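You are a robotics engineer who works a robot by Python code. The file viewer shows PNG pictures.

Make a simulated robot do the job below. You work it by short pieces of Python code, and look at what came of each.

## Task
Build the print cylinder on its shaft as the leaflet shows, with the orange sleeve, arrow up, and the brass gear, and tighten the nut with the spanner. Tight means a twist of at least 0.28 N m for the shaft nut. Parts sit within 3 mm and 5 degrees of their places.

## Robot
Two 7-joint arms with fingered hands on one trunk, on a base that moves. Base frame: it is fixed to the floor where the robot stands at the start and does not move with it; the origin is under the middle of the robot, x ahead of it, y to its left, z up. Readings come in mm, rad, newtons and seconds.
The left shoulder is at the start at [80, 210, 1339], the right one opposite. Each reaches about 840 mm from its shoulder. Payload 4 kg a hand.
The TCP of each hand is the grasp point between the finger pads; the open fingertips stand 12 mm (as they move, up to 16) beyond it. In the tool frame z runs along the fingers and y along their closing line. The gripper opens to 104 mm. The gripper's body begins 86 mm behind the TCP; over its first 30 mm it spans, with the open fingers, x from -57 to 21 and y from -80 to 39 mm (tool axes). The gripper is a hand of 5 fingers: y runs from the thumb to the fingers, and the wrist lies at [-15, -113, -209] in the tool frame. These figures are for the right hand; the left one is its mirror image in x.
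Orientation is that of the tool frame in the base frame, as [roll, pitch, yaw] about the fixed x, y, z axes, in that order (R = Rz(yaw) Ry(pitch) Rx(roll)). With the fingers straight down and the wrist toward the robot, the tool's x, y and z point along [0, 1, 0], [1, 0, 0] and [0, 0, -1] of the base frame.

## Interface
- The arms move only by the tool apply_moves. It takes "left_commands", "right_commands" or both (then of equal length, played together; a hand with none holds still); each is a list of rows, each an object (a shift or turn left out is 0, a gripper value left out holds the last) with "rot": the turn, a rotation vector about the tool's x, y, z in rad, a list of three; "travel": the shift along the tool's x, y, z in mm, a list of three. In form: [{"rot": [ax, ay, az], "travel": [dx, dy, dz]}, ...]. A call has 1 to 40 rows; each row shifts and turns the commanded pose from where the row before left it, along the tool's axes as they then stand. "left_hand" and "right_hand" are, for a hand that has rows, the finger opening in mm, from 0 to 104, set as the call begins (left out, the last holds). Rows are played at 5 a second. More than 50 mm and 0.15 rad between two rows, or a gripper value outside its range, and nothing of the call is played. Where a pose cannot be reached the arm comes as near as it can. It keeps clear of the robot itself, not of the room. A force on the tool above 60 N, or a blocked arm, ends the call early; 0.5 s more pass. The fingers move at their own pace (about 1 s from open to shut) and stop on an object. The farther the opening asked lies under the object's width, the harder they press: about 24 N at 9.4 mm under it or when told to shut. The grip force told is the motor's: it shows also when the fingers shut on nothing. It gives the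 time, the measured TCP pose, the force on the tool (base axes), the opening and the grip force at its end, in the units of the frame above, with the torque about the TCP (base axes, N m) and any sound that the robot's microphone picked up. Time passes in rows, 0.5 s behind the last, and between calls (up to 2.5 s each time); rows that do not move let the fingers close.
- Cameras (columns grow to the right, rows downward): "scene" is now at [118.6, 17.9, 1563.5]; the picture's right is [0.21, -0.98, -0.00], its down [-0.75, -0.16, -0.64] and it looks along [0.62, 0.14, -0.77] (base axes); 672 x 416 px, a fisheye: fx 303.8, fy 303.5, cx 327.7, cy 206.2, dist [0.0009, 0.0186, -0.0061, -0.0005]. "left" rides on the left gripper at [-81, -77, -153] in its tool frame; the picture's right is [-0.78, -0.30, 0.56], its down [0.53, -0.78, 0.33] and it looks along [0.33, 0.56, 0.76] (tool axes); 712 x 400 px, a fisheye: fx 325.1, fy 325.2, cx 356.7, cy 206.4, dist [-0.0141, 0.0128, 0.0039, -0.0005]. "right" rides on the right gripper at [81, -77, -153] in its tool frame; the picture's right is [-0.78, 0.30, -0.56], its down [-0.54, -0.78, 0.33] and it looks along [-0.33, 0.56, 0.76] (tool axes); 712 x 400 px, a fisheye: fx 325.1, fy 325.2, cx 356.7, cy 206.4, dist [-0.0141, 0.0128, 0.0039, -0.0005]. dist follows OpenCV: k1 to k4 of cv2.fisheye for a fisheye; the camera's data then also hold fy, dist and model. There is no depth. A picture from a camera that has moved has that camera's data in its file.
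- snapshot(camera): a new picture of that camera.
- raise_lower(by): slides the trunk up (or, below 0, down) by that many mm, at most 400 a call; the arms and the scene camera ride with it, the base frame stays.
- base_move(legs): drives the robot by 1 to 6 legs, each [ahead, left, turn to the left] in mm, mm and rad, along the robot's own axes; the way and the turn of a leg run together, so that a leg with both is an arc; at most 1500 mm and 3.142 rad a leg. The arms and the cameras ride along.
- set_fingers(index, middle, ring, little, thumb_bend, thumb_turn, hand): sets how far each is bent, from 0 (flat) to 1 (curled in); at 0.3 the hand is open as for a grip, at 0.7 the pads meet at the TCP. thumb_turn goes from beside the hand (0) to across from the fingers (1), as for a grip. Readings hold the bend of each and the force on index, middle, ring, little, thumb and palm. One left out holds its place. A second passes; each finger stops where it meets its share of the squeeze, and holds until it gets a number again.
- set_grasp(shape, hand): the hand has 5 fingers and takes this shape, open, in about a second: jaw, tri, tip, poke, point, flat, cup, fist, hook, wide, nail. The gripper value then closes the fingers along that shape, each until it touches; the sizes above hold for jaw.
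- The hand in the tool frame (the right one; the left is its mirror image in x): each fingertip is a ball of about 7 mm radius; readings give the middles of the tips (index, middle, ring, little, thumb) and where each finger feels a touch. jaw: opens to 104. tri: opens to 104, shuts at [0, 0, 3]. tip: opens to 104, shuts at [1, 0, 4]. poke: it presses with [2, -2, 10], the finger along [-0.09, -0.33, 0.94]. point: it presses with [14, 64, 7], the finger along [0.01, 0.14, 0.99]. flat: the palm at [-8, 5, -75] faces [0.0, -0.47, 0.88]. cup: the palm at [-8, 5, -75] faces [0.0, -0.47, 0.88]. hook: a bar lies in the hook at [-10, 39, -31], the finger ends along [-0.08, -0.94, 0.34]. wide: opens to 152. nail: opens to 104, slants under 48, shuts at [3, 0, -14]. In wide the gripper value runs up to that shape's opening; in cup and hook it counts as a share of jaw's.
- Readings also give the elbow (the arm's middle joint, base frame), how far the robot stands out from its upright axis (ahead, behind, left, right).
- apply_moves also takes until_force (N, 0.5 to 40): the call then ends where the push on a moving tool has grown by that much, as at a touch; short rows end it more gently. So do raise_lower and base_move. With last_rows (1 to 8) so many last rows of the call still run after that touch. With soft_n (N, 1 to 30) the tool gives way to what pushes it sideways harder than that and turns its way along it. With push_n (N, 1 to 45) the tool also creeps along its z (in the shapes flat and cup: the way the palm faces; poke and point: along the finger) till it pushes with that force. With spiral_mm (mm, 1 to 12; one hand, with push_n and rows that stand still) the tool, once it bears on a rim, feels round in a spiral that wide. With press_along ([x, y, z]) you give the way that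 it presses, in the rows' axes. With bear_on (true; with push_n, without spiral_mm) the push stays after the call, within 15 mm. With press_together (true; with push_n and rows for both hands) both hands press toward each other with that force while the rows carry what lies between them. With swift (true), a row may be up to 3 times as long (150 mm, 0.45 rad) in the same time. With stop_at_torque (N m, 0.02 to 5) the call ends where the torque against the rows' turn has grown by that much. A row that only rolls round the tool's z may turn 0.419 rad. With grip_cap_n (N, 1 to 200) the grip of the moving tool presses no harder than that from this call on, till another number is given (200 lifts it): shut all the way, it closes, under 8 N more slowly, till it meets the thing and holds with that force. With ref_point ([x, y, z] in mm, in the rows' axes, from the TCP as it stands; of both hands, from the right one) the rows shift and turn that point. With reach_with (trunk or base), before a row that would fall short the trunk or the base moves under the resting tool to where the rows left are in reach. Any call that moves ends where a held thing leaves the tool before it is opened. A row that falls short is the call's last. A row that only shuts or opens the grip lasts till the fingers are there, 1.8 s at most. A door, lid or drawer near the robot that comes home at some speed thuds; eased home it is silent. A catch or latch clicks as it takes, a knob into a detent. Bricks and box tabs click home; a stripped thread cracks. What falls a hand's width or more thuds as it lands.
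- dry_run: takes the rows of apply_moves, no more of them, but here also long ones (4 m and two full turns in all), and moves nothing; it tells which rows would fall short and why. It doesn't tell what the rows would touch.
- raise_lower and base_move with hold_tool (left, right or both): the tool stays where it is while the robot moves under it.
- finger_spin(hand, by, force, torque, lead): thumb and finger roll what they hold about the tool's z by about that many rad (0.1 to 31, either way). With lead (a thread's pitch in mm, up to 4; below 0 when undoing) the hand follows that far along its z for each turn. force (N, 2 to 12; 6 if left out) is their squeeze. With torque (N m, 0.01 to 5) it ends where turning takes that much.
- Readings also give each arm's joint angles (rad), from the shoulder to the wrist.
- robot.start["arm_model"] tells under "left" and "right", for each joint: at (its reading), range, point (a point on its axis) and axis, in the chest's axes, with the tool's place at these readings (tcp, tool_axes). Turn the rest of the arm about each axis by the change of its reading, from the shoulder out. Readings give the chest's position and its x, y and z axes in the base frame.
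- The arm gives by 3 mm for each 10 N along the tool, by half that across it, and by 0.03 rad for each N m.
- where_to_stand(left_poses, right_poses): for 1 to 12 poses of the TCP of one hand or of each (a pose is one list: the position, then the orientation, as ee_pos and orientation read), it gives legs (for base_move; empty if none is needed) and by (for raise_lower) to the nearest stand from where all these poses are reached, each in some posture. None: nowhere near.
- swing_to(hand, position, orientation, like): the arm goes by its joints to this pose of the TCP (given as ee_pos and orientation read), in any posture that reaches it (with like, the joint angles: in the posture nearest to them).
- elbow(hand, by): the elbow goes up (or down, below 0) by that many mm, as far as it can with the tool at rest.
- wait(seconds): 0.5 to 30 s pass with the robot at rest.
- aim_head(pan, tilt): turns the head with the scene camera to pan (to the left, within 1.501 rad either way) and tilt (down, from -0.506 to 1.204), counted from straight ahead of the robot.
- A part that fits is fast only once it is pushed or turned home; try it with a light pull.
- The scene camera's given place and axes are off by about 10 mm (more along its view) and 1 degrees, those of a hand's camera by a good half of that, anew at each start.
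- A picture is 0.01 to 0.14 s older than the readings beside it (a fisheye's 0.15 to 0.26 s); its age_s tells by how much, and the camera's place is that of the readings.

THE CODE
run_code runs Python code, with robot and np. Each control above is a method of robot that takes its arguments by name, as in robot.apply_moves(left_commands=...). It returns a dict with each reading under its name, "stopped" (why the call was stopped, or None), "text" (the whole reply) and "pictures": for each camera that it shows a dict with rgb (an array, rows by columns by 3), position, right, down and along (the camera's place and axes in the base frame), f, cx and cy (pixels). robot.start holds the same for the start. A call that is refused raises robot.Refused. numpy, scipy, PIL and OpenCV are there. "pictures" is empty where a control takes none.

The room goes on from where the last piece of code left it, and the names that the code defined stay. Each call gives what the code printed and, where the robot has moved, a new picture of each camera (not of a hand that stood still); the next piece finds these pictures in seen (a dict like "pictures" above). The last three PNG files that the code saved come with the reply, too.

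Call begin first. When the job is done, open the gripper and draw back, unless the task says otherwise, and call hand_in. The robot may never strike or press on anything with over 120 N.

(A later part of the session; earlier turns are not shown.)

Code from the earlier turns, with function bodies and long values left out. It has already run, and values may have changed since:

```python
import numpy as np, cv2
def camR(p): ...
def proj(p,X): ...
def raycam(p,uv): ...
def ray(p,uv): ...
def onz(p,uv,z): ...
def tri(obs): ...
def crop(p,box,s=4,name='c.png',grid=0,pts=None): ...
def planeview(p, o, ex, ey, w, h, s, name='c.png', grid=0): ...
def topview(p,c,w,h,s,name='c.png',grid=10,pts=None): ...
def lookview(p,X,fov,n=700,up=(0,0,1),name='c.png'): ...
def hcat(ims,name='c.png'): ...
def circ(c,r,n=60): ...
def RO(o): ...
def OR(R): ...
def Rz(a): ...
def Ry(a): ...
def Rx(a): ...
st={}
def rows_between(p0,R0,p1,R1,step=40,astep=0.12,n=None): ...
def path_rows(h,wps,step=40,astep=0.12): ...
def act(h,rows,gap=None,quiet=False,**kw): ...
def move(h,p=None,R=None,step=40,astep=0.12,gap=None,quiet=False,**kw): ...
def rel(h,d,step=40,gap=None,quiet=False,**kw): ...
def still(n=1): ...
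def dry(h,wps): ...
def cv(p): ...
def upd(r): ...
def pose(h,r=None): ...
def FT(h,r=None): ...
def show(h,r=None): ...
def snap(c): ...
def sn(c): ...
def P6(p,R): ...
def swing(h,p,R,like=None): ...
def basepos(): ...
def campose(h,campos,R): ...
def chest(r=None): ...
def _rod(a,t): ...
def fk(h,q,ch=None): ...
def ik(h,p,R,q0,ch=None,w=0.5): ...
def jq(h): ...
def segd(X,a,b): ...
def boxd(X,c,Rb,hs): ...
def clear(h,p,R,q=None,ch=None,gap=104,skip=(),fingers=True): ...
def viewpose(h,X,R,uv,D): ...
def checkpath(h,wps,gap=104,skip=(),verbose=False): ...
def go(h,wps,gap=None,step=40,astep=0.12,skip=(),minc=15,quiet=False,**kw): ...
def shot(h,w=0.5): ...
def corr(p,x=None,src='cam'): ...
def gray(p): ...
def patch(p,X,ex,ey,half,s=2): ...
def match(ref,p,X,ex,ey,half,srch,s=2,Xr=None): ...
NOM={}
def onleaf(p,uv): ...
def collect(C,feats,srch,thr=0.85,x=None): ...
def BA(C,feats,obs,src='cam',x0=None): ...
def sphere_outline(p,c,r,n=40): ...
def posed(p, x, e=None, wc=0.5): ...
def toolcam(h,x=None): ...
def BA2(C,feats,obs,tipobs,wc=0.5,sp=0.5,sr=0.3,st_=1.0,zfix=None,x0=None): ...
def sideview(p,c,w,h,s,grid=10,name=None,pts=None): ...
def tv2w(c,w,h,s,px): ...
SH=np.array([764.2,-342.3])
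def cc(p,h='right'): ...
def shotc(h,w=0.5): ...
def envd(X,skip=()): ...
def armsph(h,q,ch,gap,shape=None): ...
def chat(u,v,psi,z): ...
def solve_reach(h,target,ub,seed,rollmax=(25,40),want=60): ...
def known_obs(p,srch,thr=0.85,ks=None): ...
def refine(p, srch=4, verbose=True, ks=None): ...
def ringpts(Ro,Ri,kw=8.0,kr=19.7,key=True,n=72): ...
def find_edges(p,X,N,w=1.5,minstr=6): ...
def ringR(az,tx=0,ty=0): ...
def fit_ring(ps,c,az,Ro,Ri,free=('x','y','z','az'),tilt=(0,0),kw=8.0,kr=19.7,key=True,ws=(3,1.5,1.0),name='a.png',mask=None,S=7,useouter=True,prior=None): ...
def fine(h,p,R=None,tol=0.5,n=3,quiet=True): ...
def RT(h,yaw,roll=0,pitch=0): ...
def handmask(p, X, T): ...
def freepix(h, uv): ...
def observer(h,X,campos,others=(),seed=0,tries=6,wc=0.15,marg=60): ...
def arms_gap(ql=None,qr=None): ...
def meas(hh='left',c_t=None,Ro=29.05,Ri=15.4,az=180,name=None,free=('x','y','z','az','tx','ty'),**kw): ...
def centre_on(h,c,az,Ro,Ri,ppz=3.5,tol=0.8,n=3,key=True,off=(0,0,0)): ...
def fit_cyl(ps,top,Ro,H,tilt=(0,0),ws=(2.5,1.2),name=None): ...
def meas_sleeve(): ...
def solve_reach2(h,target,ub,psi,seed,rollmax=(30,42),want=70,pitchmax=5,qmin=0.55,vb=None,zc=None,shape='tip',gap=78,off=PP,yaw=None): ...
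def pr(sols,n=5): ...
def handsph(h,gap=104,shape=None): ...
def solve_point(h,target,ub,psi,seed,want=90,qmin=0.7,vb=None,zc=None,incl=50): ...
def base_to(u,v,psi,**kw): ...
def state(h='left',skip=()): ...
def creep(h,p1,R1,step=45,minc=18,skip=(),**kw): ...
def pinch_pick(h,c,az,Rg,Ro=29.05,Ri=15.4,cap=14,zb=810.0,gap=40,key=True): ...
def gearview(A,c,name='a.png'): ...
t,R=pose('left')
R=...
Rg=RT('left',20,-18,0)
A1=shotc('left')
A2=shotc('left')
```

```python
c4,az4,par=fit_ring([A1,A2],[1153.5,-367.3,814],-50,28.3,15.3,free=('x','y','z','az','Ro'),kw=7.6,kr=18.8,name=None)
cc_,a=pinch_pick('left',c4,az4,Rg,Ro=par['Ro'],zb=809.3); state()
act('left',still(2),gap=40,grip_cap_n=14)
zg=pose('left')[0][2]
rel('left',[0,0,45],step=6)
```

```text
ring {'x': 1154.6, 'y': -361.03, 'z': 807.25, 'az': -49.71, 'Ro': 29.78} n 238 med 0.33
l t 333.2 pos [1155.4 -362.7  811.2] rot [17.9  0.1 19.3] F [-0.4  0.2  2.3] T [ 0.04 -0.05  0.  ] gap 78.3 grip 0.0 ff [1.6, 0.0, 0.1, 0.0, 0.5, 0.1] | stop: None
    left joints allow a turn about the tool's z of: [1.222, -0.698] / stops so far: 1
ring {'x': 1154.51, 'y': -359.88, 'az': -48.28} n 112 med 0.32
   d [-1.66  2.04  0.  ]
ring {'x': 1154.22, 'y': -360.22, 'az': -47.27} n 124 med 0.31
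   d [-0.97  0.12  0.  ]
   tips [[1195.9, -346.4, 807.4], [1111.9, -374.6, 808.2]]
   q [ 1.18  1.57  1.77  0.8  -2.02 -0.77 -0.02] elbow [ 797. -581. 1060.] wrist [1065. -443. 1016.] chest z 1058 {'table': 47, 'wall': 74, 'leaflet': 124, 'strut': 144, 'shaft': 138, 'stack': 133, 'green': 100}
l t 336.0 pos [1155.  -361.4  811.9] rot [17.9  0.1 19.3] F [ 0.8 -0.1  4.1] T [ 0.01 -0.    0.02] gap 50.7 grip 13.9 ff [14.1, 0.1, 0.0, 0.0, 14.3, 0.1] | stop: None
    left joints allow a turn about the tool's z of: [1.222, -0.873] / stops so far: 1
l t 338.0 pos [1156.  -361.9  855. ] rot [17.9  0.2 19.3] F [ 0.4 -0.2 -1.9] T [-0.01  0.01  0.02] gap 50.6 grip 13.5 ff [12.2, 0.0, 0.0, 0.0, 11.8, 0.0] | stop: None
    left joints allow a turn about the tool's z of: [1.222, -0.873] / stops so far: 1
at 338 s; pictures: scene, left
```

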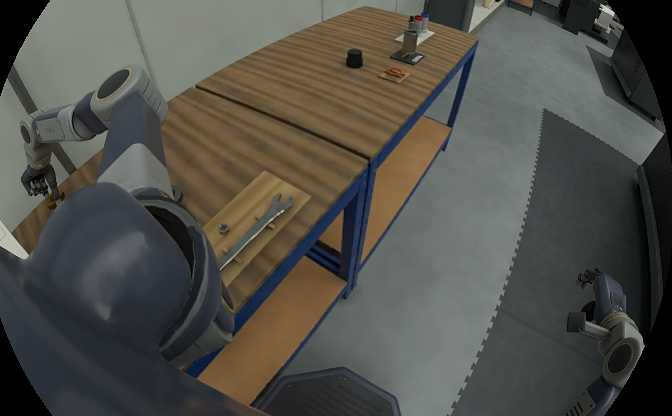

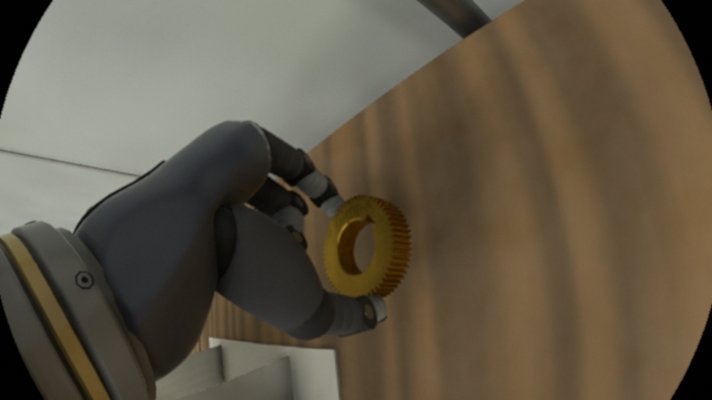

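```python
A=shotc('left'); t,R=A['tcpf']
c,az,par=fit_ring([A],t+[1,-5,2],-49,28.3,15.3,free=('x','y','z','az','tx','ty'),kw=7.6,kr=18.8,tilt=(5,0),ws=(4,3,2,1)); print(R.T@(c-t))
move('left',[1155,-361.4,zg+14],Rg,step=6,quiet=True)
r=rel('left',[0,0,-13],step=1.2,until_force=3)
```

```text
ring {'x': 1156.4, 'y': -367.17, 'z': 853.71, 'az': -46.17, 'tx': 3.1, 'ty': 2.31} n 116 med 0.2
[-4.757 -1.817 -0.305]
l t 342.7 pos [1154.8 -361.   814.7] rot [17.8 -0.4 20.5] F [-0.2  0.6 -2.3] T [-0.01 -0.01  0.01] gap 49.8 grip 14.1 ff [12.5, 0.1, 0.0, 0.0, 12.2, 0.1] | stop: None
    left joints allow a turn about the tool's z of: [1.222, -0.873] / stops so far: 1
at 343 s; pictures: scene, left, a.png
```

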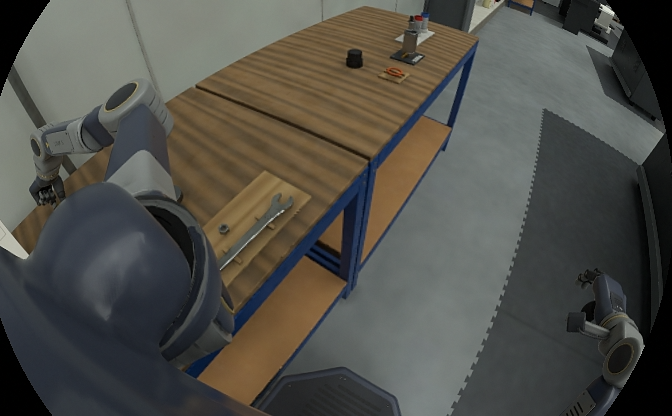

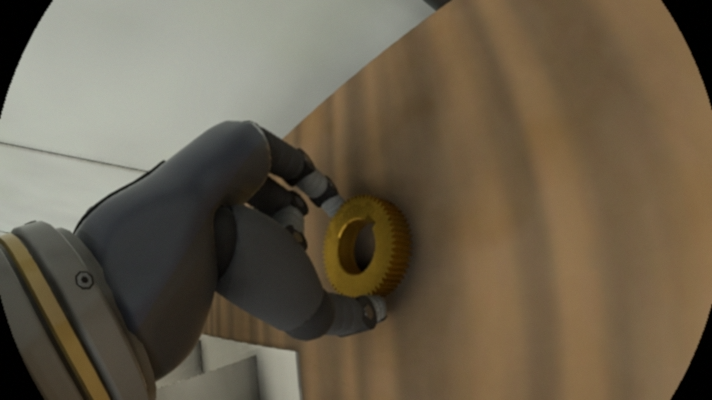

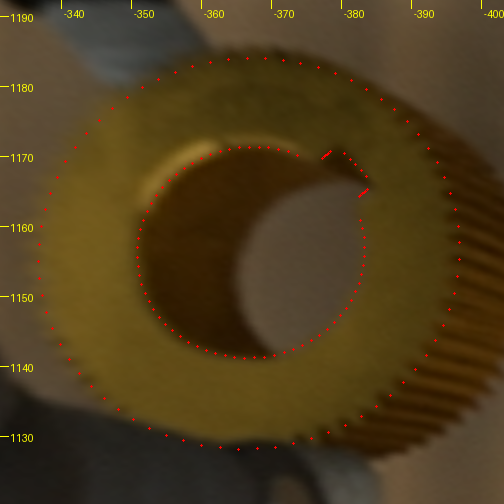

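```python
r=rel('left',[0,0,-5],step=0.8,until_force=2.5)
act('left',still(1),gap=78,quiet=True)
p,R=pose('left'); move('left',p+[0,0,1.0],RT('left',20,-18,0),step=2,quiet=True)
cc_,a=centre_on('left',np.array([1155.5,-366.5,814.]),-47,28.3,15.3,tol=1.0)
t,R=pose('left'); print((t+np.array(st['left_fingertips'])@R.T)[[0,4]])
act('left',still(2),gap=40,grip_cap_n=14)
zg=pose('left')[0][2]
rel('left',[0,0,45],step=6)
A=shotc('left'); t,R=A['tcpf']
c,az,par=fit_ring([A],t+[0,1,1],-47,28.3,15.3,free=('x','y','z','az','tx','ty'),kw=7.6,kr=18.8,ws=(4,3,2,1)); print(R.T@(c-t))
```

```text
l t 344.1 pos [1153.8 -361.7  812.5] rot [17.8 -0.3 20.5] F [ 0.7 -0.4 -1.1] T [-0.05  0.02 -0.01] gap 49.8 grip 14.1 ff [12.5, 0.1, 0.1, 0.0, 12.7, 0.0] | stop: stopped in row 4 (left hand): the force on the tool changed by as much as was asked; the commanded pose now lies on the row's line, as far along as the tool got
    left joints allow a turn about the tool's z of: [1.222, -0.873] / stops so far: 1 / stopped in row 4 (left hand): the force on the tool changed by as much as was asked; the commanded pose now lies on the row's line, as far along as the tool got
ring {'x': 1154.06, 'y': -368.7, 'az': -49.45} n 113 med 0.23
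   d [ 0.13 -8.4   0.  ]
ring {'x': 1154.21, 'y': -368.0, 'az': -48.41} n 112 med 0.29
   d [-0.67 -0.25  0.  ]
[[1197.17  -352.297  811.034]
 [1109.522 -383.997  811.67 ]]
l t 349.9 pos [1154.2 -368.8  814. ] rot [17.9 -0.3 20. ] F [0.3 0.6 0.4] T [-0.04 -0.01  0.01] gap 51.8 grip 13.8 ff [13.9, 0.0, 0.0, 0.0, 13.4, 0.0] | stop: None
    left joints allow a turn about the tool's z of: [1.222, -0.873] / stops so far: 1
l t 352.1 pos [1155.7 -369.4  859.7] rot [17.9 -0.3 19.9] F [-0.7 -0.9 -2. ] T [0.02 0.01 0.03] gap 51.8 grip 14.2 ff [13.6, 0.0, 0.0, 0.0, 13.6, 0.1] | stop: None
    left joints allow a turn about the tool's z of: [0.349, -0.873] / stops so far: 1
ring {'x': 1155.03, 'y': -364.59, 'z': 854.95, 'az': -19.93, 'tx': 1.08, 'ty': -0.38} n 104 med 0.24
[3.274 0.532 5.894]
at 353 s; pictures: scene, left, a.png
```

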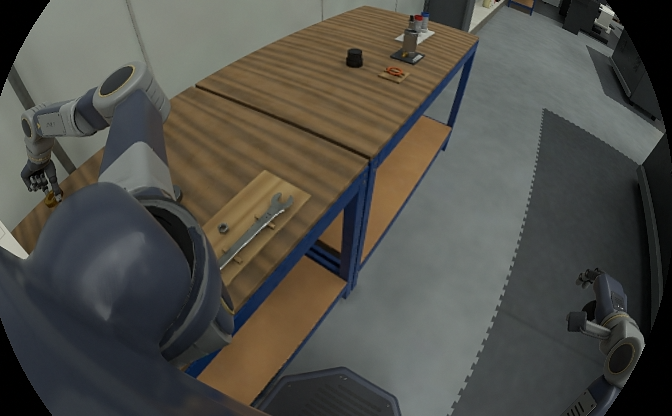

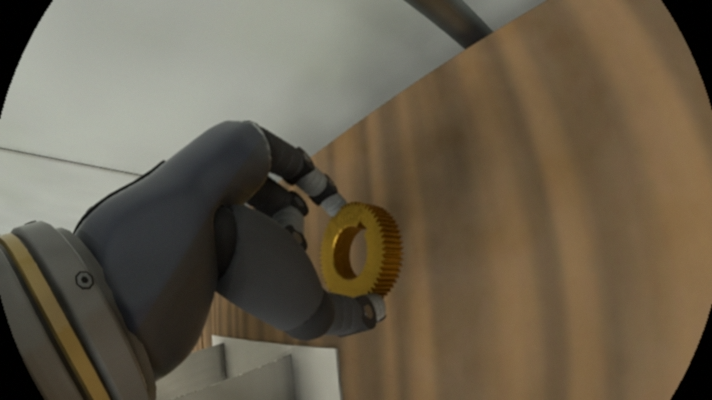

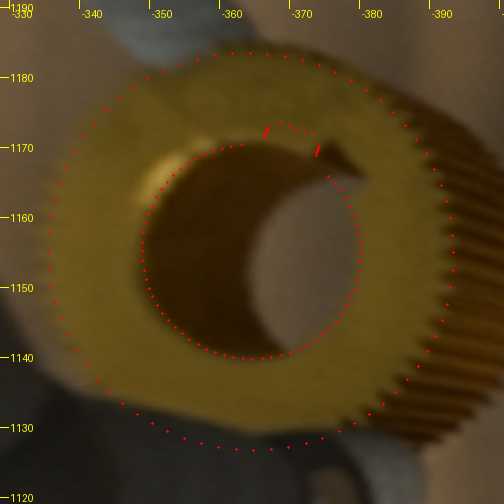

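```python
Rs=RT('left',-25,-18,0)
ok=creep('left',[1060,-600,845],RT('left',-5,-18,0),step=70) and creep('left',[890,-710,845],Rs,step=70)
if ok:
    move('left',[890,-710,zg+7],Rs,step=6,quiet=True)
    r=rel('left',[0,0,-12],step=1.0,until_force=2.5)
```

```text
q [ 0.96  1.71  1.8   1.01 -2.04 -0.78 -0.14] elbow [ 763. -629. 1100.] wrist [1034. -501. 1060.] chest z 1054 {'table': 91, 'wall': 97, 'leaflet': 165, 'strut': 199, 'shaft': 168, 'stack': 164, 'green': 107}
   q [ 0.8   1.75  1.83  1.15 -2.02 -0.72 -0.22] elbow [ 728. -662. 1109.] wrist [1002. -544. 1057.] chest z 1054 {'table': 89, 'wall': 121, 'leaflet': 206, 'strut': 250, 'shaft': 183, 'stack': 178, 'green': 120}
   q [ 0.65  1.76  1.85  1.24 -1.99 -0.67 -0.28] elbow [ 690. -689. 1114.] wrist [ 971. -592. 1052.] chest z 1055 {'table': 84, 'wall': 147, 'leaflet': 254, 'strut': 307, 'shaft': 189, 'stack': 183, 'green': 150}
   q [ 0.52  1.8   1.89  1.3  -2.02 -0.63 -0.3 ] elbow [ 657. -707. 1126.] wrist [ 940. -635. 1049.] chest z 1052 {'table': 79, 'wall': 173, 'leaflet': 305, 'strut': 365, 'shaft': 188, 'stack': 181, 'green': 186}
l t 359.4 pos [1059.6 -599.3  843.5] rot [18.2  0.  -5.1] F [ 0.4  0.7 -1.6] T [-0.   -0.01  0.01] gap 51.7 grip 14.3 ff [13.5, 0.0, 0.0, 0.0, 13.5, 0.0] | stop: None
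    left joints allow a turn about the tool's z of: [0.0, -1.571] / stops so far: 1
   q [ 0.33  1.88  1.95  1.5  -1.99 -0.53 -0.4 ] elbow [ 604. -721. 1154.] wrist [ 881. -661. 1049.] chest z 1057 {'table': 82, 'wall': 233, 'leaflet': 333, 'strut': 404, 'shaft': 191, 'stack': 185, 'green': 201}
   q [ 0.14  1.94  1.96  1.66 -1.87 -0.46 -0.56] elbow [ 554. -723. 1173.] wrist [ 824. -679. 1048.] chest z 1056 {'table': 78, 'wall': 293, 'leaflet': 366, 'strut': 443, 'shaft': 192, 'stack': 186, 'green': 230}
   q [-0.08  1.92  1.89  1.76 -1.8  -0.5  -0.59] elbow [ 489. -726. 1165.] wrist [ 767. -704. 1053.] chest z 1057 {'table': 86, 'wall': 351, 'leaflet': 406, 'strut': 466, 'shaft': 191, 'stack': 185, 'green': 272}
l t 364.5 pos [ 891.6 -709.5  849.8] rot [ 17.9  -0.  -25. ] F [ 0.3 -0.2 -1.4] T [-0.01 -0.02 -0.01] gap 51.7 grip 14.0 ff [13.5, 0.1, 0.0, 0.0, 13.4, 0.0] | stop: None
    left joints allow a turn about the tool's z of: [0.0, -2.269] / stops so far: 1
l t 368.0 pos [ 888.8 -709.8  814.3] rot [ 17.9  -0.  -25. ] F [-0.1 -0.6 -0.4] T [-0.01  0.03  0.02] gap 51.6 grip 14.4 ff [13.7, 0.0, 0.1, 0.0, 13.9, 0.0] | stop: stopped in row 8 (left hand): the force on the tool changed by as much as was asked; the commanded pose now lies on the row's line, as far along as the tool got
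    left joints allow a turn about the tool's z of: [0.175, 0.0] / stops so far: 1 / stopped in row 8 (left hand): the force on the tool changed by as much as was asked; the commanded pose now lies on the row's line, as far along as the tool got
at 368 s; pictures: scene, left
```

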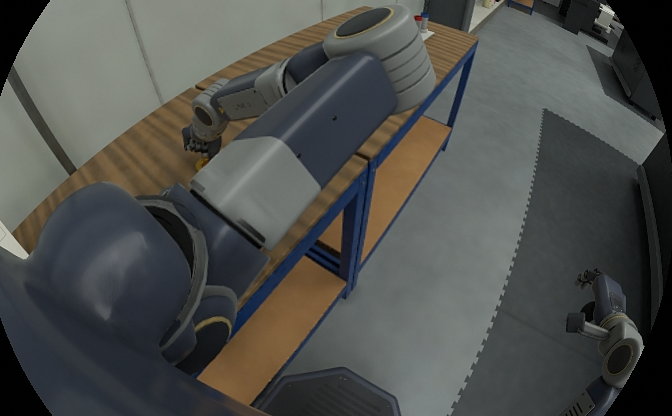

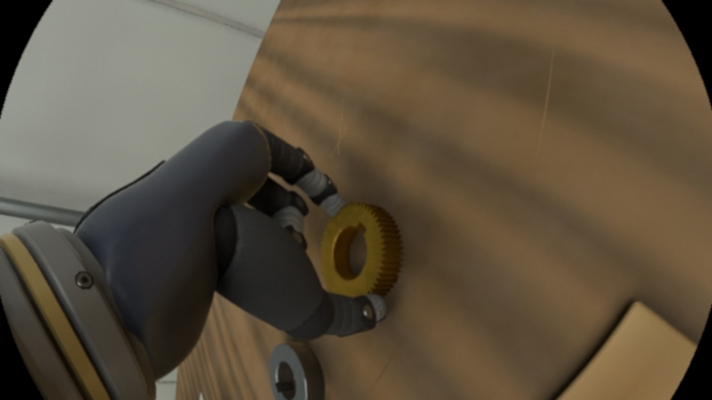

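```python
act('left',still(1),gap=80,quiet=True)
rel('left',[0,0,35],step=8)
r=upd(robot.raise_lower(by=float(1339-chest()[0][2]))); state()
r=upd(robot.elbow(hand='left',by=-200)); state()
r=upd(robot.elbow(hand='left',by=-120)); state()
wps=[([750,-830,1120],RT('left',-55,0,10)),([560,-870,1110],RT('left',-90,0,20))]
print(checkpath('left',wps,verbose=True))
```

```text
l t 371.3 pos [ 888.1 -710.   849. ] rot [ 17.9  -0.  -25. ] F [ 0.9  0.  -0.9] T [ 0.02 -0.04  0.  ] gap 79.5 grip 0.1 ff [0.1, 0.1, 0.0, 0.0, 0.1, 0.0] | stop: None
    left joints allow a turn about the tool's z of: [0.0, -2.269] / stops so far: 1
   q [-0.1   1.9   1.88  1.77 -1.78 -0.51 -0.6 ] elbow [ 483. -726. 1443.] wrist [ 765. -705. 1336.] chest z 1340 {'table': 367, 'wall': 349, 'leaflet': 443, 'strut': 529, 'shaft': 370, 'stack': 365, 'green': 382}
   q [-0.12  1.29  1.34  1.77 -1.28 -1.14 -0.56] elbow [ 477. -730. 1247.] wrist [ 765. -704. 1337.] chest z 1340 {'table': 366, 'wall': 348, 'leaflet': 442, 'strut': 527, 'shaft': 369, 'stack': 364, 'green': 381}
   q [ 0.15  0.85  0.79  1.77 -0.91 -1.57 -0.33] elbow [ 545. -662. 1131.] wrist [ 765. -703. 1336.] chest z 1339 {'table': 267, 'wall': 348, 'leaflet': 441, 'strut': 527, 'shaft': 326, 'stack': 325, 'green': 380}
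   [ 750. -830. 1120.] [-0.2   0.67  0.9   1.98 -0.35 -1.54 -0.36] 0.0 (252.2, 'table', 'upper')
   [ 560. -870. 1110.] [-0.59  0.34  0.87  2.11  0.07 -1.39 -0.37] 0.0 (217.0, 'table', 'upper')
((217.0, 'table', 'upper'), np.float64(0.0))
at 378 s; pictures: scene, right, left
```

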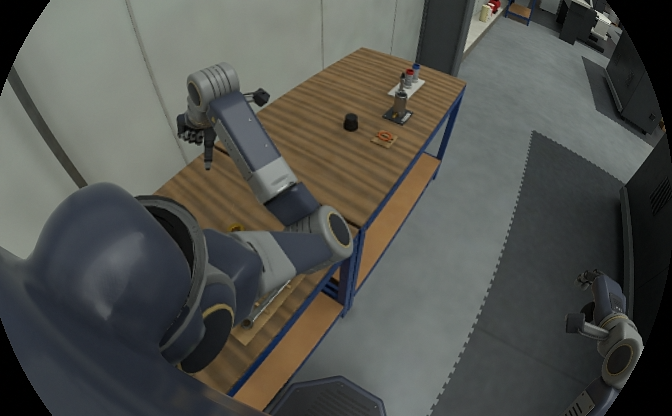

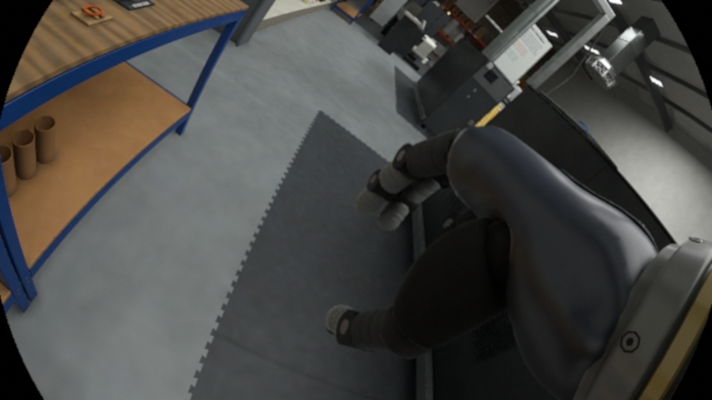

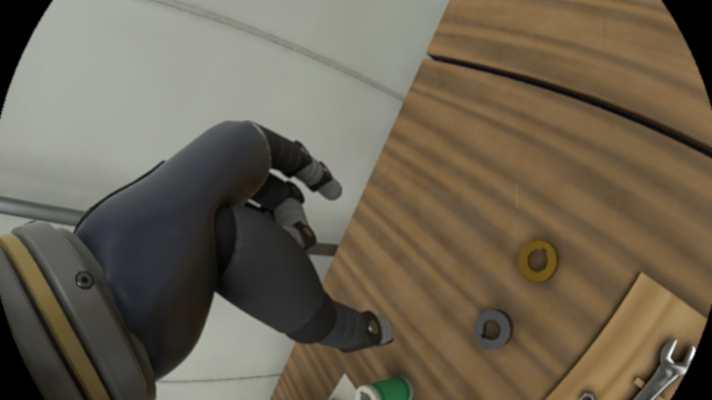

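```python
go('left',wps); state()
r=upd(robot.elbow(hand='left',by=-40)); state()
base_to(230,-380,-89.7)
base_to(*basepos()[:2],0)
base_to(265,-380,0)
upd(robot.aim_head(pan=0,tilt=0.9)); state('left'); state('right')
```

```text
l t 381.4 pos [ 560.  -871.  1110.5] rot [  0.2 -19.9 -90.3] F [ 0.5 -0.1  0.1] T [-0.   -0.05 -0.02] gap 79.5 grip 0.0 ff [0.1, 0.0, 0.0, 0.0, 0.1, 0.1] | stop: None
    left joints allow a turn about the tool's z of: [3.84, -3.84] / stops so far: 1
   q [-0.58  0.34  0.86  2.12  0.07 -1.4  -0.37] elbow [ 468. -516. 1050.] wrist [ 575. -689. 1271.] chest z 1339 {'table': 215, 'wall': 666, 'leaflet': 485, 'strut': 542, 'shaft': 272, 'stack': 263, 'green': 440}
   q [-0.39  0.29  0.63  2.12  0.1  -1.4  -0.29] elbow [ 494. -508. 1048.] wrist [ 574. -690. 1271.] chest z 1340 {'table': 201, 'wall': 666, 'leaflet': 461, 'strut': 524, 'shaft': 247, 'stack': 238, 'green': 415}
base [ 229.8 -378.7  -89.5] None ['stands out: [558.0, 270.0, 299.0, 324.0]', 'stops so far: 1']
base [ 232.3 -376.7   -0.3] None ['stands out: [558.0, 270.0, 301.0, 323.0]', 'stops so far: 1']
base [ 263.9 -384.     0.1] None ['stands out: [557.0, 270.0, 301.0, 323.0]', 'stops so far: 1']
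   q [-0.39  0.28  0.64  2.12  0.1  -1.4  -0.29] elbow [ 403. -207. 1047.] wrist [ 585. -124. 1270.] chest z 1339 {'table': 246, 'wall': 476, 'leaflet': 226, 'strut': 224, 'shaft': 218, 'stack': 216, 'green': 334}
   q [ 0.92  0.15 -0.66  2.2   0.27 -1.33 -0.13] elbow [ 348. -622. 1040.] wrist [ 555. -653. 1259.] chest z 1339 {'table': 276, 'wall': 512, 'leaflet': 440, 'strut': 501, 'shaft': 302, 'stack': 298, 'green': 359}
at 391 s; pictures: scene, right, left
```

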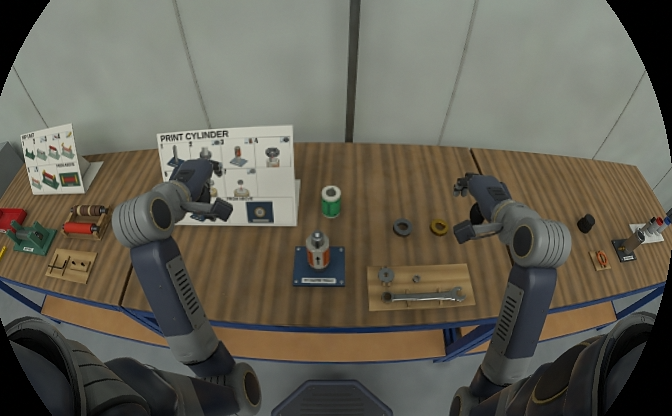

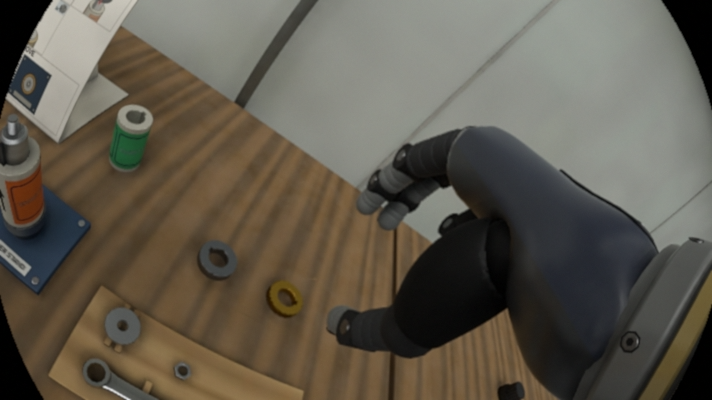

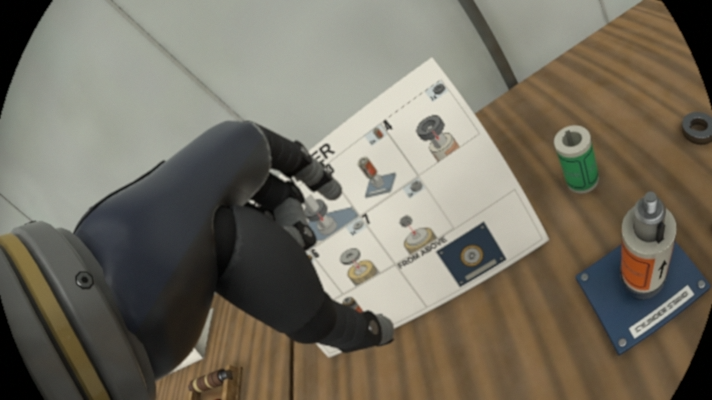

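```python
go('right',[([860,-640,960],RT('right',10,0))],gap=82); state('right')
A1=shotc('right')
Rg=RT('right',-42,0)
go('right',[([892,-592,880],Rg)]); state('right')
A2=shotc('right')
c3,az3,par=fit_ring([A1,A2],[892,-591,816.5],73,29.05,15.4,free=('x','y','z','az','Ro','Ri'),kw=7.6,kr=18.8,ws=(4,2,1))
```

```text
r t 392.6 pos [ 858.4 -636.9  961.7] rot [ 0.1  0.  10.1] F [-0.7 -0.2 -0.2] T [ 0.    0.01 -0.01] gap 81.7 grip 0.0 ff [0.0, 0.1, 0.0, 0.0, 0.0, 0.0] | stop: None
    right joints allow a turn about the tool's z of: [2.269, -1.571] / stops so far: 1
   q [ 0.64  0.59 -0.68  1.35  0.45 -1.17 -0.14] elbow [ 458. -693. 1084.] wrist [ 746. -671. 1171.] chest z 1340 {'table': 202, 'wall': 370, 'leaflet': 347, 'strut': 422, 'shaft': 223, 'stack': 221, 'green': 227}
r t 395.7 pos [ 895.  -594.6  876.8] rot [ -0.2   0.1 -42.2] F [-0.1 -0.3 -0.7] T [-0.01  0.   -0.04] gap 81.7 grip 0.1 ff [0.1, 0.1, 0.1, 0.0, 0.0, 0.0] | stop: None
    right joints allow a turn about the tool's z of: [0.698, -1.92] / stops so far: 1
   q [ 0.16  0.68 -0.61  0.89 -0.23 -1.19  1.19] elbow [ 512. -628. 1096.] wrist [ 798. -529. 1088.] chest z 1339 {'table': 117, 'wall': 344, 'leaflet': 209, 'strut': 276, 'shaft': 152, 'stack': 145, 'green': 135}
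ring {'x': 889.74, 'y': -591.49, 'z': 815.43, 'az': 68.02, 'Ro': 29.07, 'Ri': 15.59} n 249 med 0.19
at 396 s; pictures: scene, right, a.png
```

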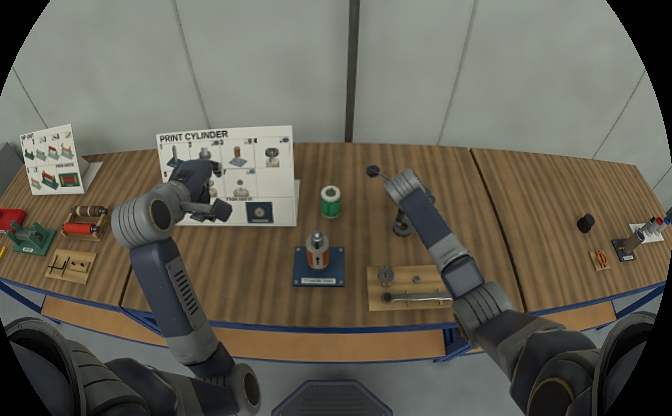

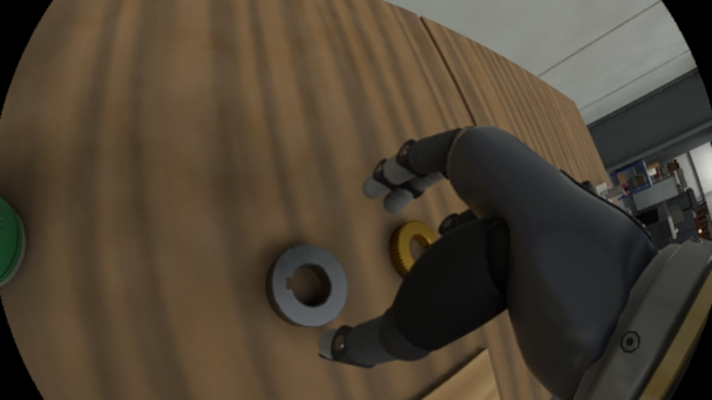

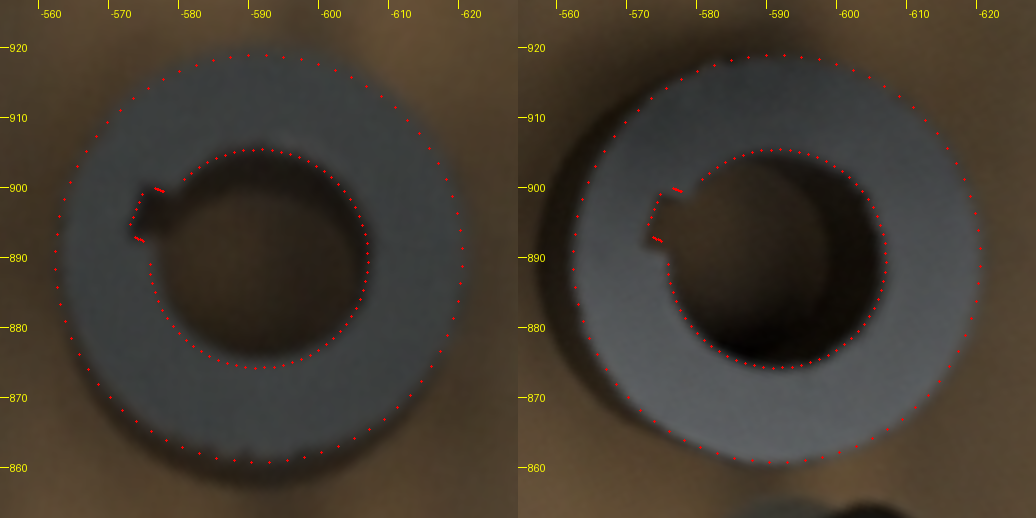

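```python
Rg=RT('right',-45,0)
cc_,a=pinch_pick('right',c3,70,Rg,zb=809.3)
act('right',still(2),gap=38,grip_cap_n=16)
rel('right',[0,0,45],step=6)
A=shotc('right'); t,R=A['tcpf']
c,az,par=fit_ring([A],t+[0,0,3],71,29.05,15.4,free=('x','y','z','az','tx','ty'),kw=7.6,kr=18.8,ws=(3,2,1)); ring_t=R.T@(c-t); print(ring_t)
Rp=RT('right',-45+180-az,0); q_,e=ik('right',np.array([*SH,1000.]),Rp,np.array([0.3,0.7,-0.6,1.3,0.9,-1.4,-0.8])); q2_,e=ik('right',np.array([*SH,945.]),Rp,q_)
for yaw_,roll_,uv,D in [(-30,30,(520,130),225),(-15,30,(540,140),235),(0,35,(560,140),235)]:
    R_=RT('left',yaw_,roll_); p_=viewpose('left',[*SH,975],R_,uv,D); ql,e=ik('left',p_,R_,jq('left'))
    print(p_.round(),'cam',(p_+R_@NOM['left'][0]).round(),ql.round(2),round(e),clear('left',p_,R_,ql,gap=56),arms_gap(ql,q_),arms_gap(ql,q2_))
```

```text
r t 400.5 pos [ 890.7 -592.7  812.2] rot [  0.1  -0.2 -44.8] F [-0.6  0.8  1. ] T [-0.01 -0.02  0.01] gap 81.6 grip 0.0 ff [0.1, 0.4, 0.0, 0.1, 0.0, 0.1] | stop: None
    right joints allow a turn about the tool's z of: [0.349, -1.745] / stops so far: 1
ring {'x': 889.8, 'y': -592.22, 'az': 72.07} n 136 med 0.32
   d [-1.84  0.74  0.  ]
ring {'x': 888.73, 'y': -591.24, 'az': 74.79} n 127 med 0.26
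   d [0.91 0.43 0.  ]
ring {'x': 888.56, 'y': -591.09, 'az': 74.49} n 141 med 0.28
   d [0.23 1.11 0.  ]
   tips [[929.0, -618.6, 809.5], [853.7, -557.5, 810.8]]
r t 405.1 pos [ 888.5 -591.9  812.8] rot [  0.1  -0.1 -44.8] F [-1.4  0.1  1. ] T [0.02 0.   0.  ] gap 51.1 grip 15.7 ff [7.2, 8.3, 0.1, 0.1, 15.9, 0.1] | stop: None
    right joints allow a turn about the tool's z of: [0.349, -1.745] / stops so far: 1
r t 407.2 pos [ 891.1 -590.8  857.1] rot [  0.   -0.  -44.8] F [-0.  -0.4 -2.8] T [ 0.02 -0.02 -0.01] gap 50.6 grip 15.6 ff [7.1, 8.1, 0.1, 0.0, 15.2, 0.0] | stop: None
    right joints allow a turn about the tool's z of: [0.698, -1.92] / stops so far: 1
ring {'x': 892.08, 'y': -593.93, 'z': 855.57, 'az': 73.12, 'tx': -4.02, 'ty': -2.0} n 119 med 0.25
[-2.282  2.803  1.857]
[ 797. -213.  941.] cam [ 734. -169. 1115.] [-0.12  0.61  0.69  1.12  0.44 -1.62 -0.8 ] 0 (88.6, 'stack', 'hand') 91.0 67.0
[ 774. -196.  948.] cam [ 701. -170. 1121.] [-0.22  0.42  0.76  1.41  0.5  -1.53 -0.57] 0 (104.1, 'stack', 'hand') 102.0 81.0
[ 744. -191.  929.] cam [ 667. -170. 1101.] [-0.33  0.15  0.78  1.57  0.67 -1.3  -0.32] 0 (111.5, 'stack', 'hand') 121.0 95.0
at 408 s; pictures: scene, right, a.png
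```

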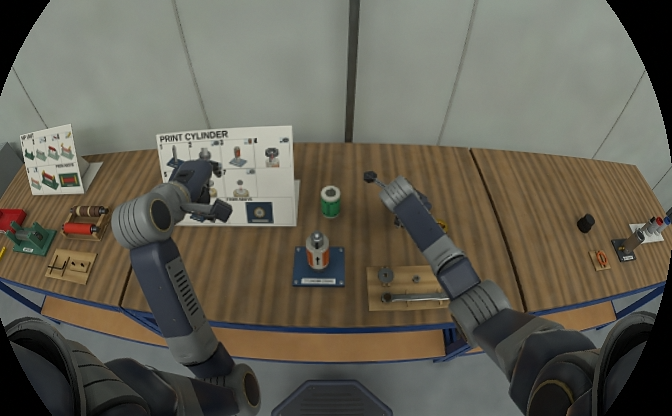

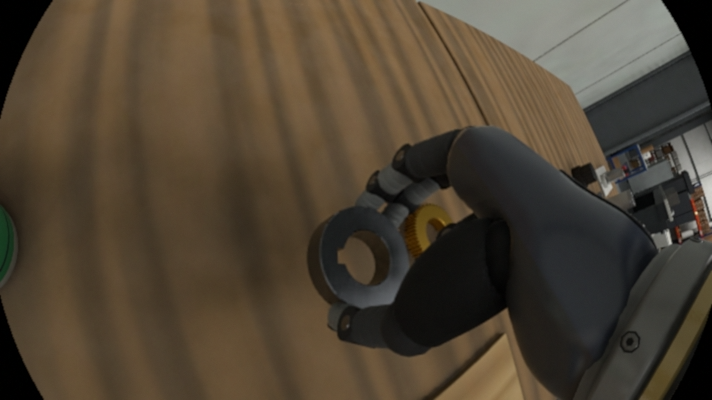

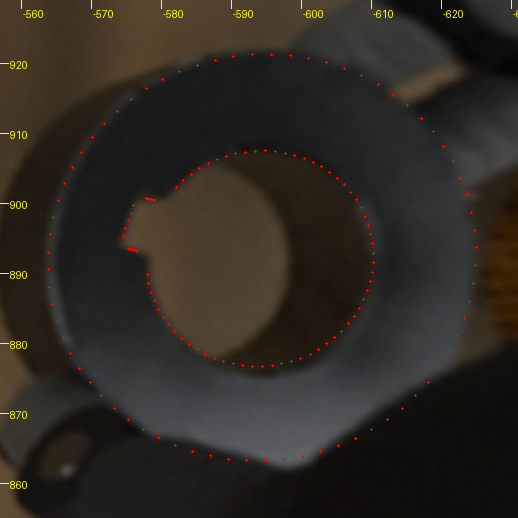

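```python
RobL=RT('left',-20,30); pobL=viewpose('left',[*SH,975],RobL,(535,135),230)
go('left',[(pobL+[0,30,80],RobL),(pobL,RobL)],gap=56); state('left')
ring_t=np.array([0,1,-1.5]); Rp=RT('right',-44.8+180-73.5,0)
go('right',[([860,-560,1000],RT('right',-15,0)),([*SH,1025],Rp)],step=30,astep=0.09,skip=('table',)); state('right')
move('right',[*SH,1002],Rp,step=8,quiet=True); print(arms_gap())
c,az,par,Ba,Bb=meas('right',name='a.png',ws=(3,2,1)); t,R=Ba['tcpf']; ring_t=R.T@(c-t); print(ring_t)
```

```text
l t 410.2 pos [ 778.3 -202.4  942.5] rot [-30.2   0.2 -20.1] F [-0.1 -0.4  0.3] T [-0.01 -0.03  0.01] gap 54.6 grip 0.0 ff [0.1, 0.0, 0.1, 0.0, 0.1, 0.1] | stop: None
    left joints allow a turn about the tool's z of: [1.396, -2.967] / stops so far: 1
   q [-0.18  0.46  0.7   1.33  0.51 -1.57 -0.64] elbow [ 455. -205. 1064.] wrist [ 712.  -53. 1118.] chest z 1341 {'table': 174, 'wall': 446, 'leaflet': 128, 'strut': 141, 'shaft': 110, 'stack': 96, 'green': 186}
r t 415.0 pos [ 763.  -340.5 1025.3] rot [ 0.2  0.1 61.6] F [-0.8  0.5 -2.9] T [-0.02 -0.    0.01] gap 49.7 grip 15.9 ff [8.4, 8.4, 0.0, 0.0, 15.6, 0.0] | stop: None
    right joints allow a turn about the tool's z of: [1.92, -1.92] / stops so far: 1
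   q [ 0.18  0.72 -0.82  1.48  0.75 -1.35 -0.32] elbow [ 523. -636. 1108.] wrist [ 720. -447. 1236.] chest z 1340 {'table': 246, 'wall': 467, 'leaflet': 200, 'strut': 223, 'shaft': 41, 'stack': 46, 'green': 192}
99.0
ring {'x': 765.06, 'y': -341.21, 'z': 1004.48, 'az': 181.17, 'tx': 0.15, 'ty': 0.79} n 229 med 0.28
   off [0.86 1.09] tcp [ 765.3 -342.  1002.3]
[ 0.556  0.562 -2.205]
at 417 s; pictures: scene, right, left, a.png
```

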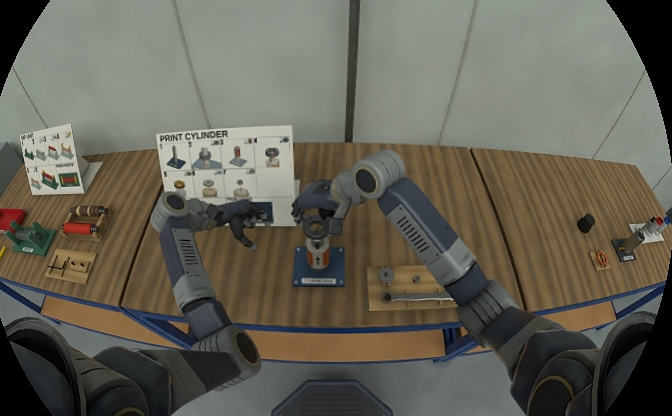

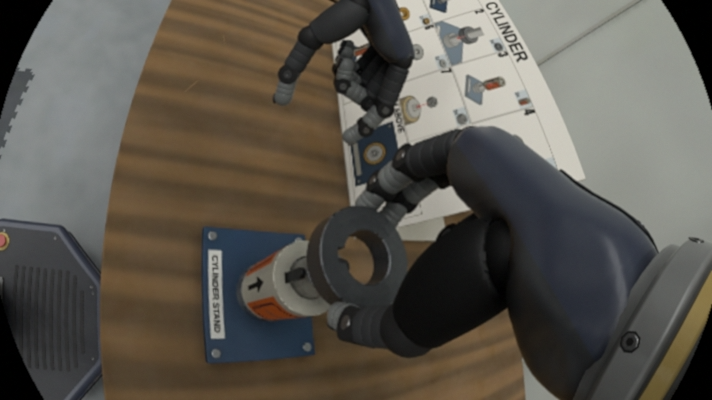

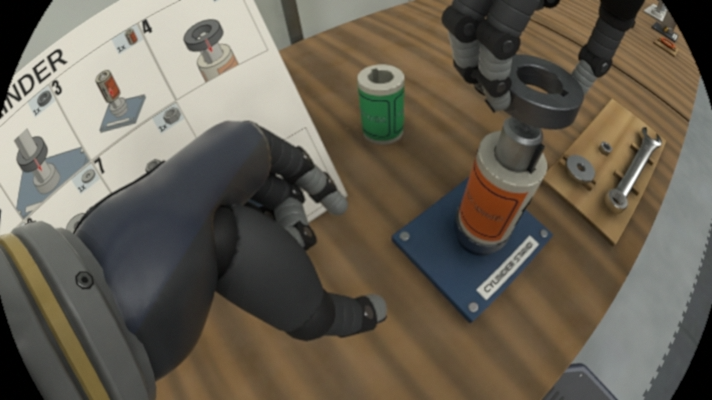

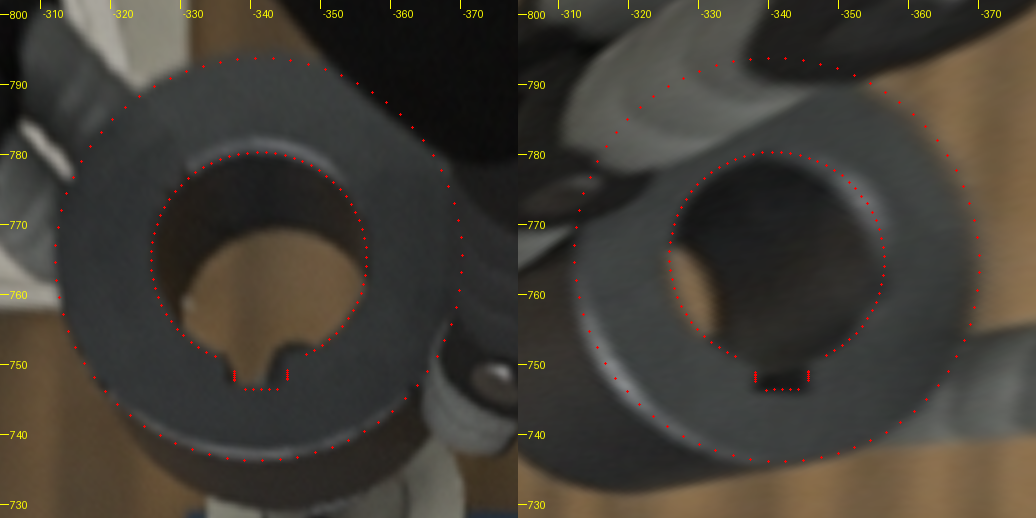

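```python
def servo_ring(h,c,az,ztop,Ro=29.05,Ri=15.4,tol=0.8,**kw):
    p,R=pose(h); daz=180-az
    move(h,p+[SH[0]-c[0],SH[1]-c[1],ztop-c[2]],Rz(daz*0.7)@R,step=4,until_force=4,quiet=True)
    if st['stopped']: show(h)
    for i in range(6):
        c,az,par,a,b=meas(h,Ro=Ro,Ri=Ri,name='a.png',**kw); d=SH-c[:2]
        if np.linalg.norm(d)<tol: return True,c,az
        rel(h,[0.65*d[0],0.65*d[1],0],step=1,quiet=True)
    return np.linalg.norm(d)<1.3,c,az
ok,c,az=servo_ring('right',c,az,982.5)
if ok:
    r=rel('right',[0,0,-38],step=1.5,until_force=5)
    c,az,par,Ba,Bb=meas('right',name='a.png')
```

```text
ring {'x': 764.72, 'y': -342.71, 'z': 983.0, 'az': 178.66, 'tx': -0.02, 'ty': -0.23} n 237 med 0.29
   off [ 0.52 -0.41] tcp [ 764.8 -343.2  980.7]
r t 424.5 pos [ 763.4 -343.2  949.1] rot [-0.1 -0.1 60.6] F [-0.2  1.7 -1.2] T [ 0.01 -0.    0.03] gap 49.5 grip 15.5 ff [8.1, 9.1, 0.1, 0.1, 15.3, 0.0] | stop: stopped in row 25 (right hand): the force on the tool changed by as much as was asked; the commanded pose now lies on the row's line, as far along as the tool got
    right joints allow a turn about the tool's z of: [2.967, -1.571] / stops so far: 1 / stopped in row 25 (right hand): the force on the tool changed by as much as was asked; the commanded pose now lies on the row's line, as far along as the tool got
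ring {'x': 764.1, 'y': -342.25, 'z': 950.64, 'az': 178.14, 'tx': -0.26, 'ty': -0.99} n 193 med 0.31
   off [-0.1   0.05] tcp [ 764.7 -342.9  948.2]
at 425 s; pictures: scene, right, a.png
```

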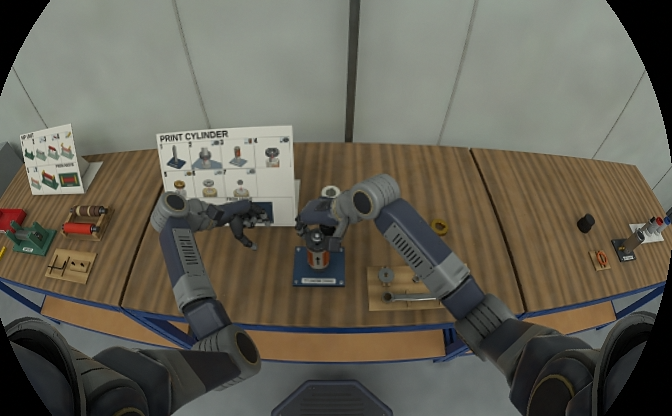

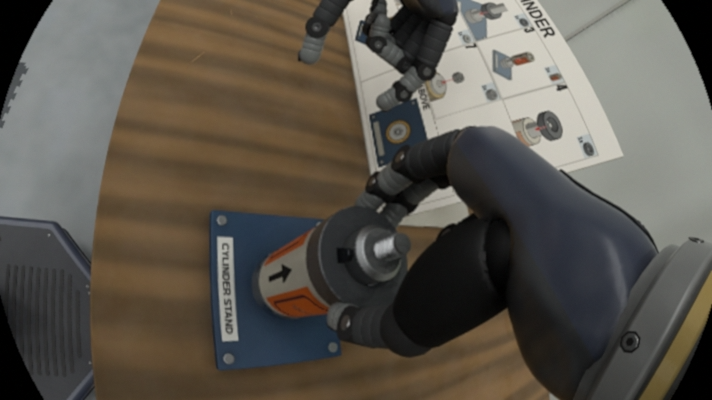

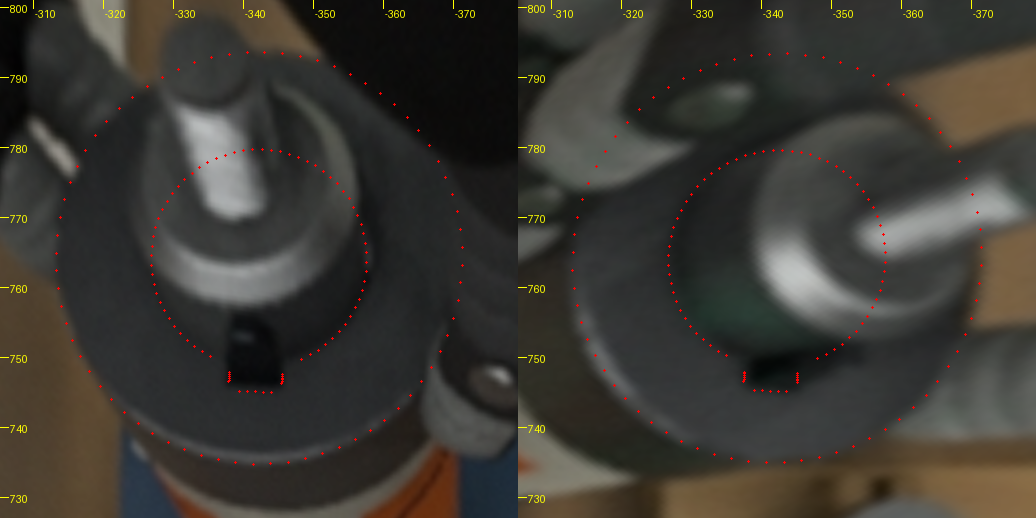

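```python
act('right',still(1),gap=80,quiet=True)
rel('right',[0,0,70],step=8,until_force=6)
go('right',[([800,-520,1020],RT('right',25,0)),([860,-700,930],RT('right',-15,0))]); state('right')
A1=shotc('right')
Rg=RT('right',15,0)
go('right',[([889,-710,860],Rg)]); state('right')
A2=shotc('right')
c4,az4,par=fit_ring([A1,A2],[889,-709,814],-93,28.3,15.3,free=('x','y','z','az'),kw=7.6,kr=18.8,ws=(4,2,1),prior={'z':(814,0.5)})
```

```text
r t 429.7 pos [ 765.5 -344.4 1017.6] rot [-0.1 -0.1 60.6] F [0.1 0.7 0.8] T [-0.01  0.01 -0.03] gap 82.8 grip 0.1 ff [0.1, 0.1, 0.1, 0.0, 0.1, 0.1] | stop: None
    right joints allow a turn about the tool's z of: [3.316, -1.92] / stops so far: 1
r t 432.5 pos [ 860.  -701.1  931. ] rot [  0.1  -0.2 -14.9] F [-1.4 -0.1 -0.2] T [ 0.01 -0.02 -0.01] gap 82.5 grip 0.2 ff [0.1, 0.0, 0.0, 0.0, 0.0, 0.0] | stop: None
    right joints allow a turn about the tool's z of: [1.745, -1.745] / stops so far: 1
   q [ 0.62  0.53 -0.59  1.29  0.14 -1.1   0.24] elbow [ 449. -680. 1075.] wrist [ 742. -686. 1140.] chest z 1340 {'table': 171, 'wall': 369, 'leaflet': 365, 'strut': 428, 'shaft': 240, 'stack': 235, 'green': 280}
r t 434.6 pos [ 889.9 -711.   859.2] rot [-0.1 -0.1 14.9] F [ 0.4 -0.1  0.2] T [-0.02  0.01  0.  ] gap 82.5 grip 0.0 ff [0.0, 0.1, 0.0, 0.0, 0.0, 0.0] | stop: None
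    right joints allow a turn about the tool's z of: [1.745, -0.524] / stops so far: 1
   q [ 0.61  0.71 -0.6   0.78  0.75 -0.84 -0.62] elbow [ 487. -706. 1098.] wrist [ 781. -755. 1069.] chest z 1340 {'table': 99, 'wall': 338, 'leaflet': 395, 'strut': 468, 'shaft': 267, 'stack': 257, 'green': 272}
ring {'x': 887.56, 'y': -709.39, 'z': 814.5, 'az': -452.26} n 259 med 0.31
at 435 s; pictures: scene, right, a.png
```

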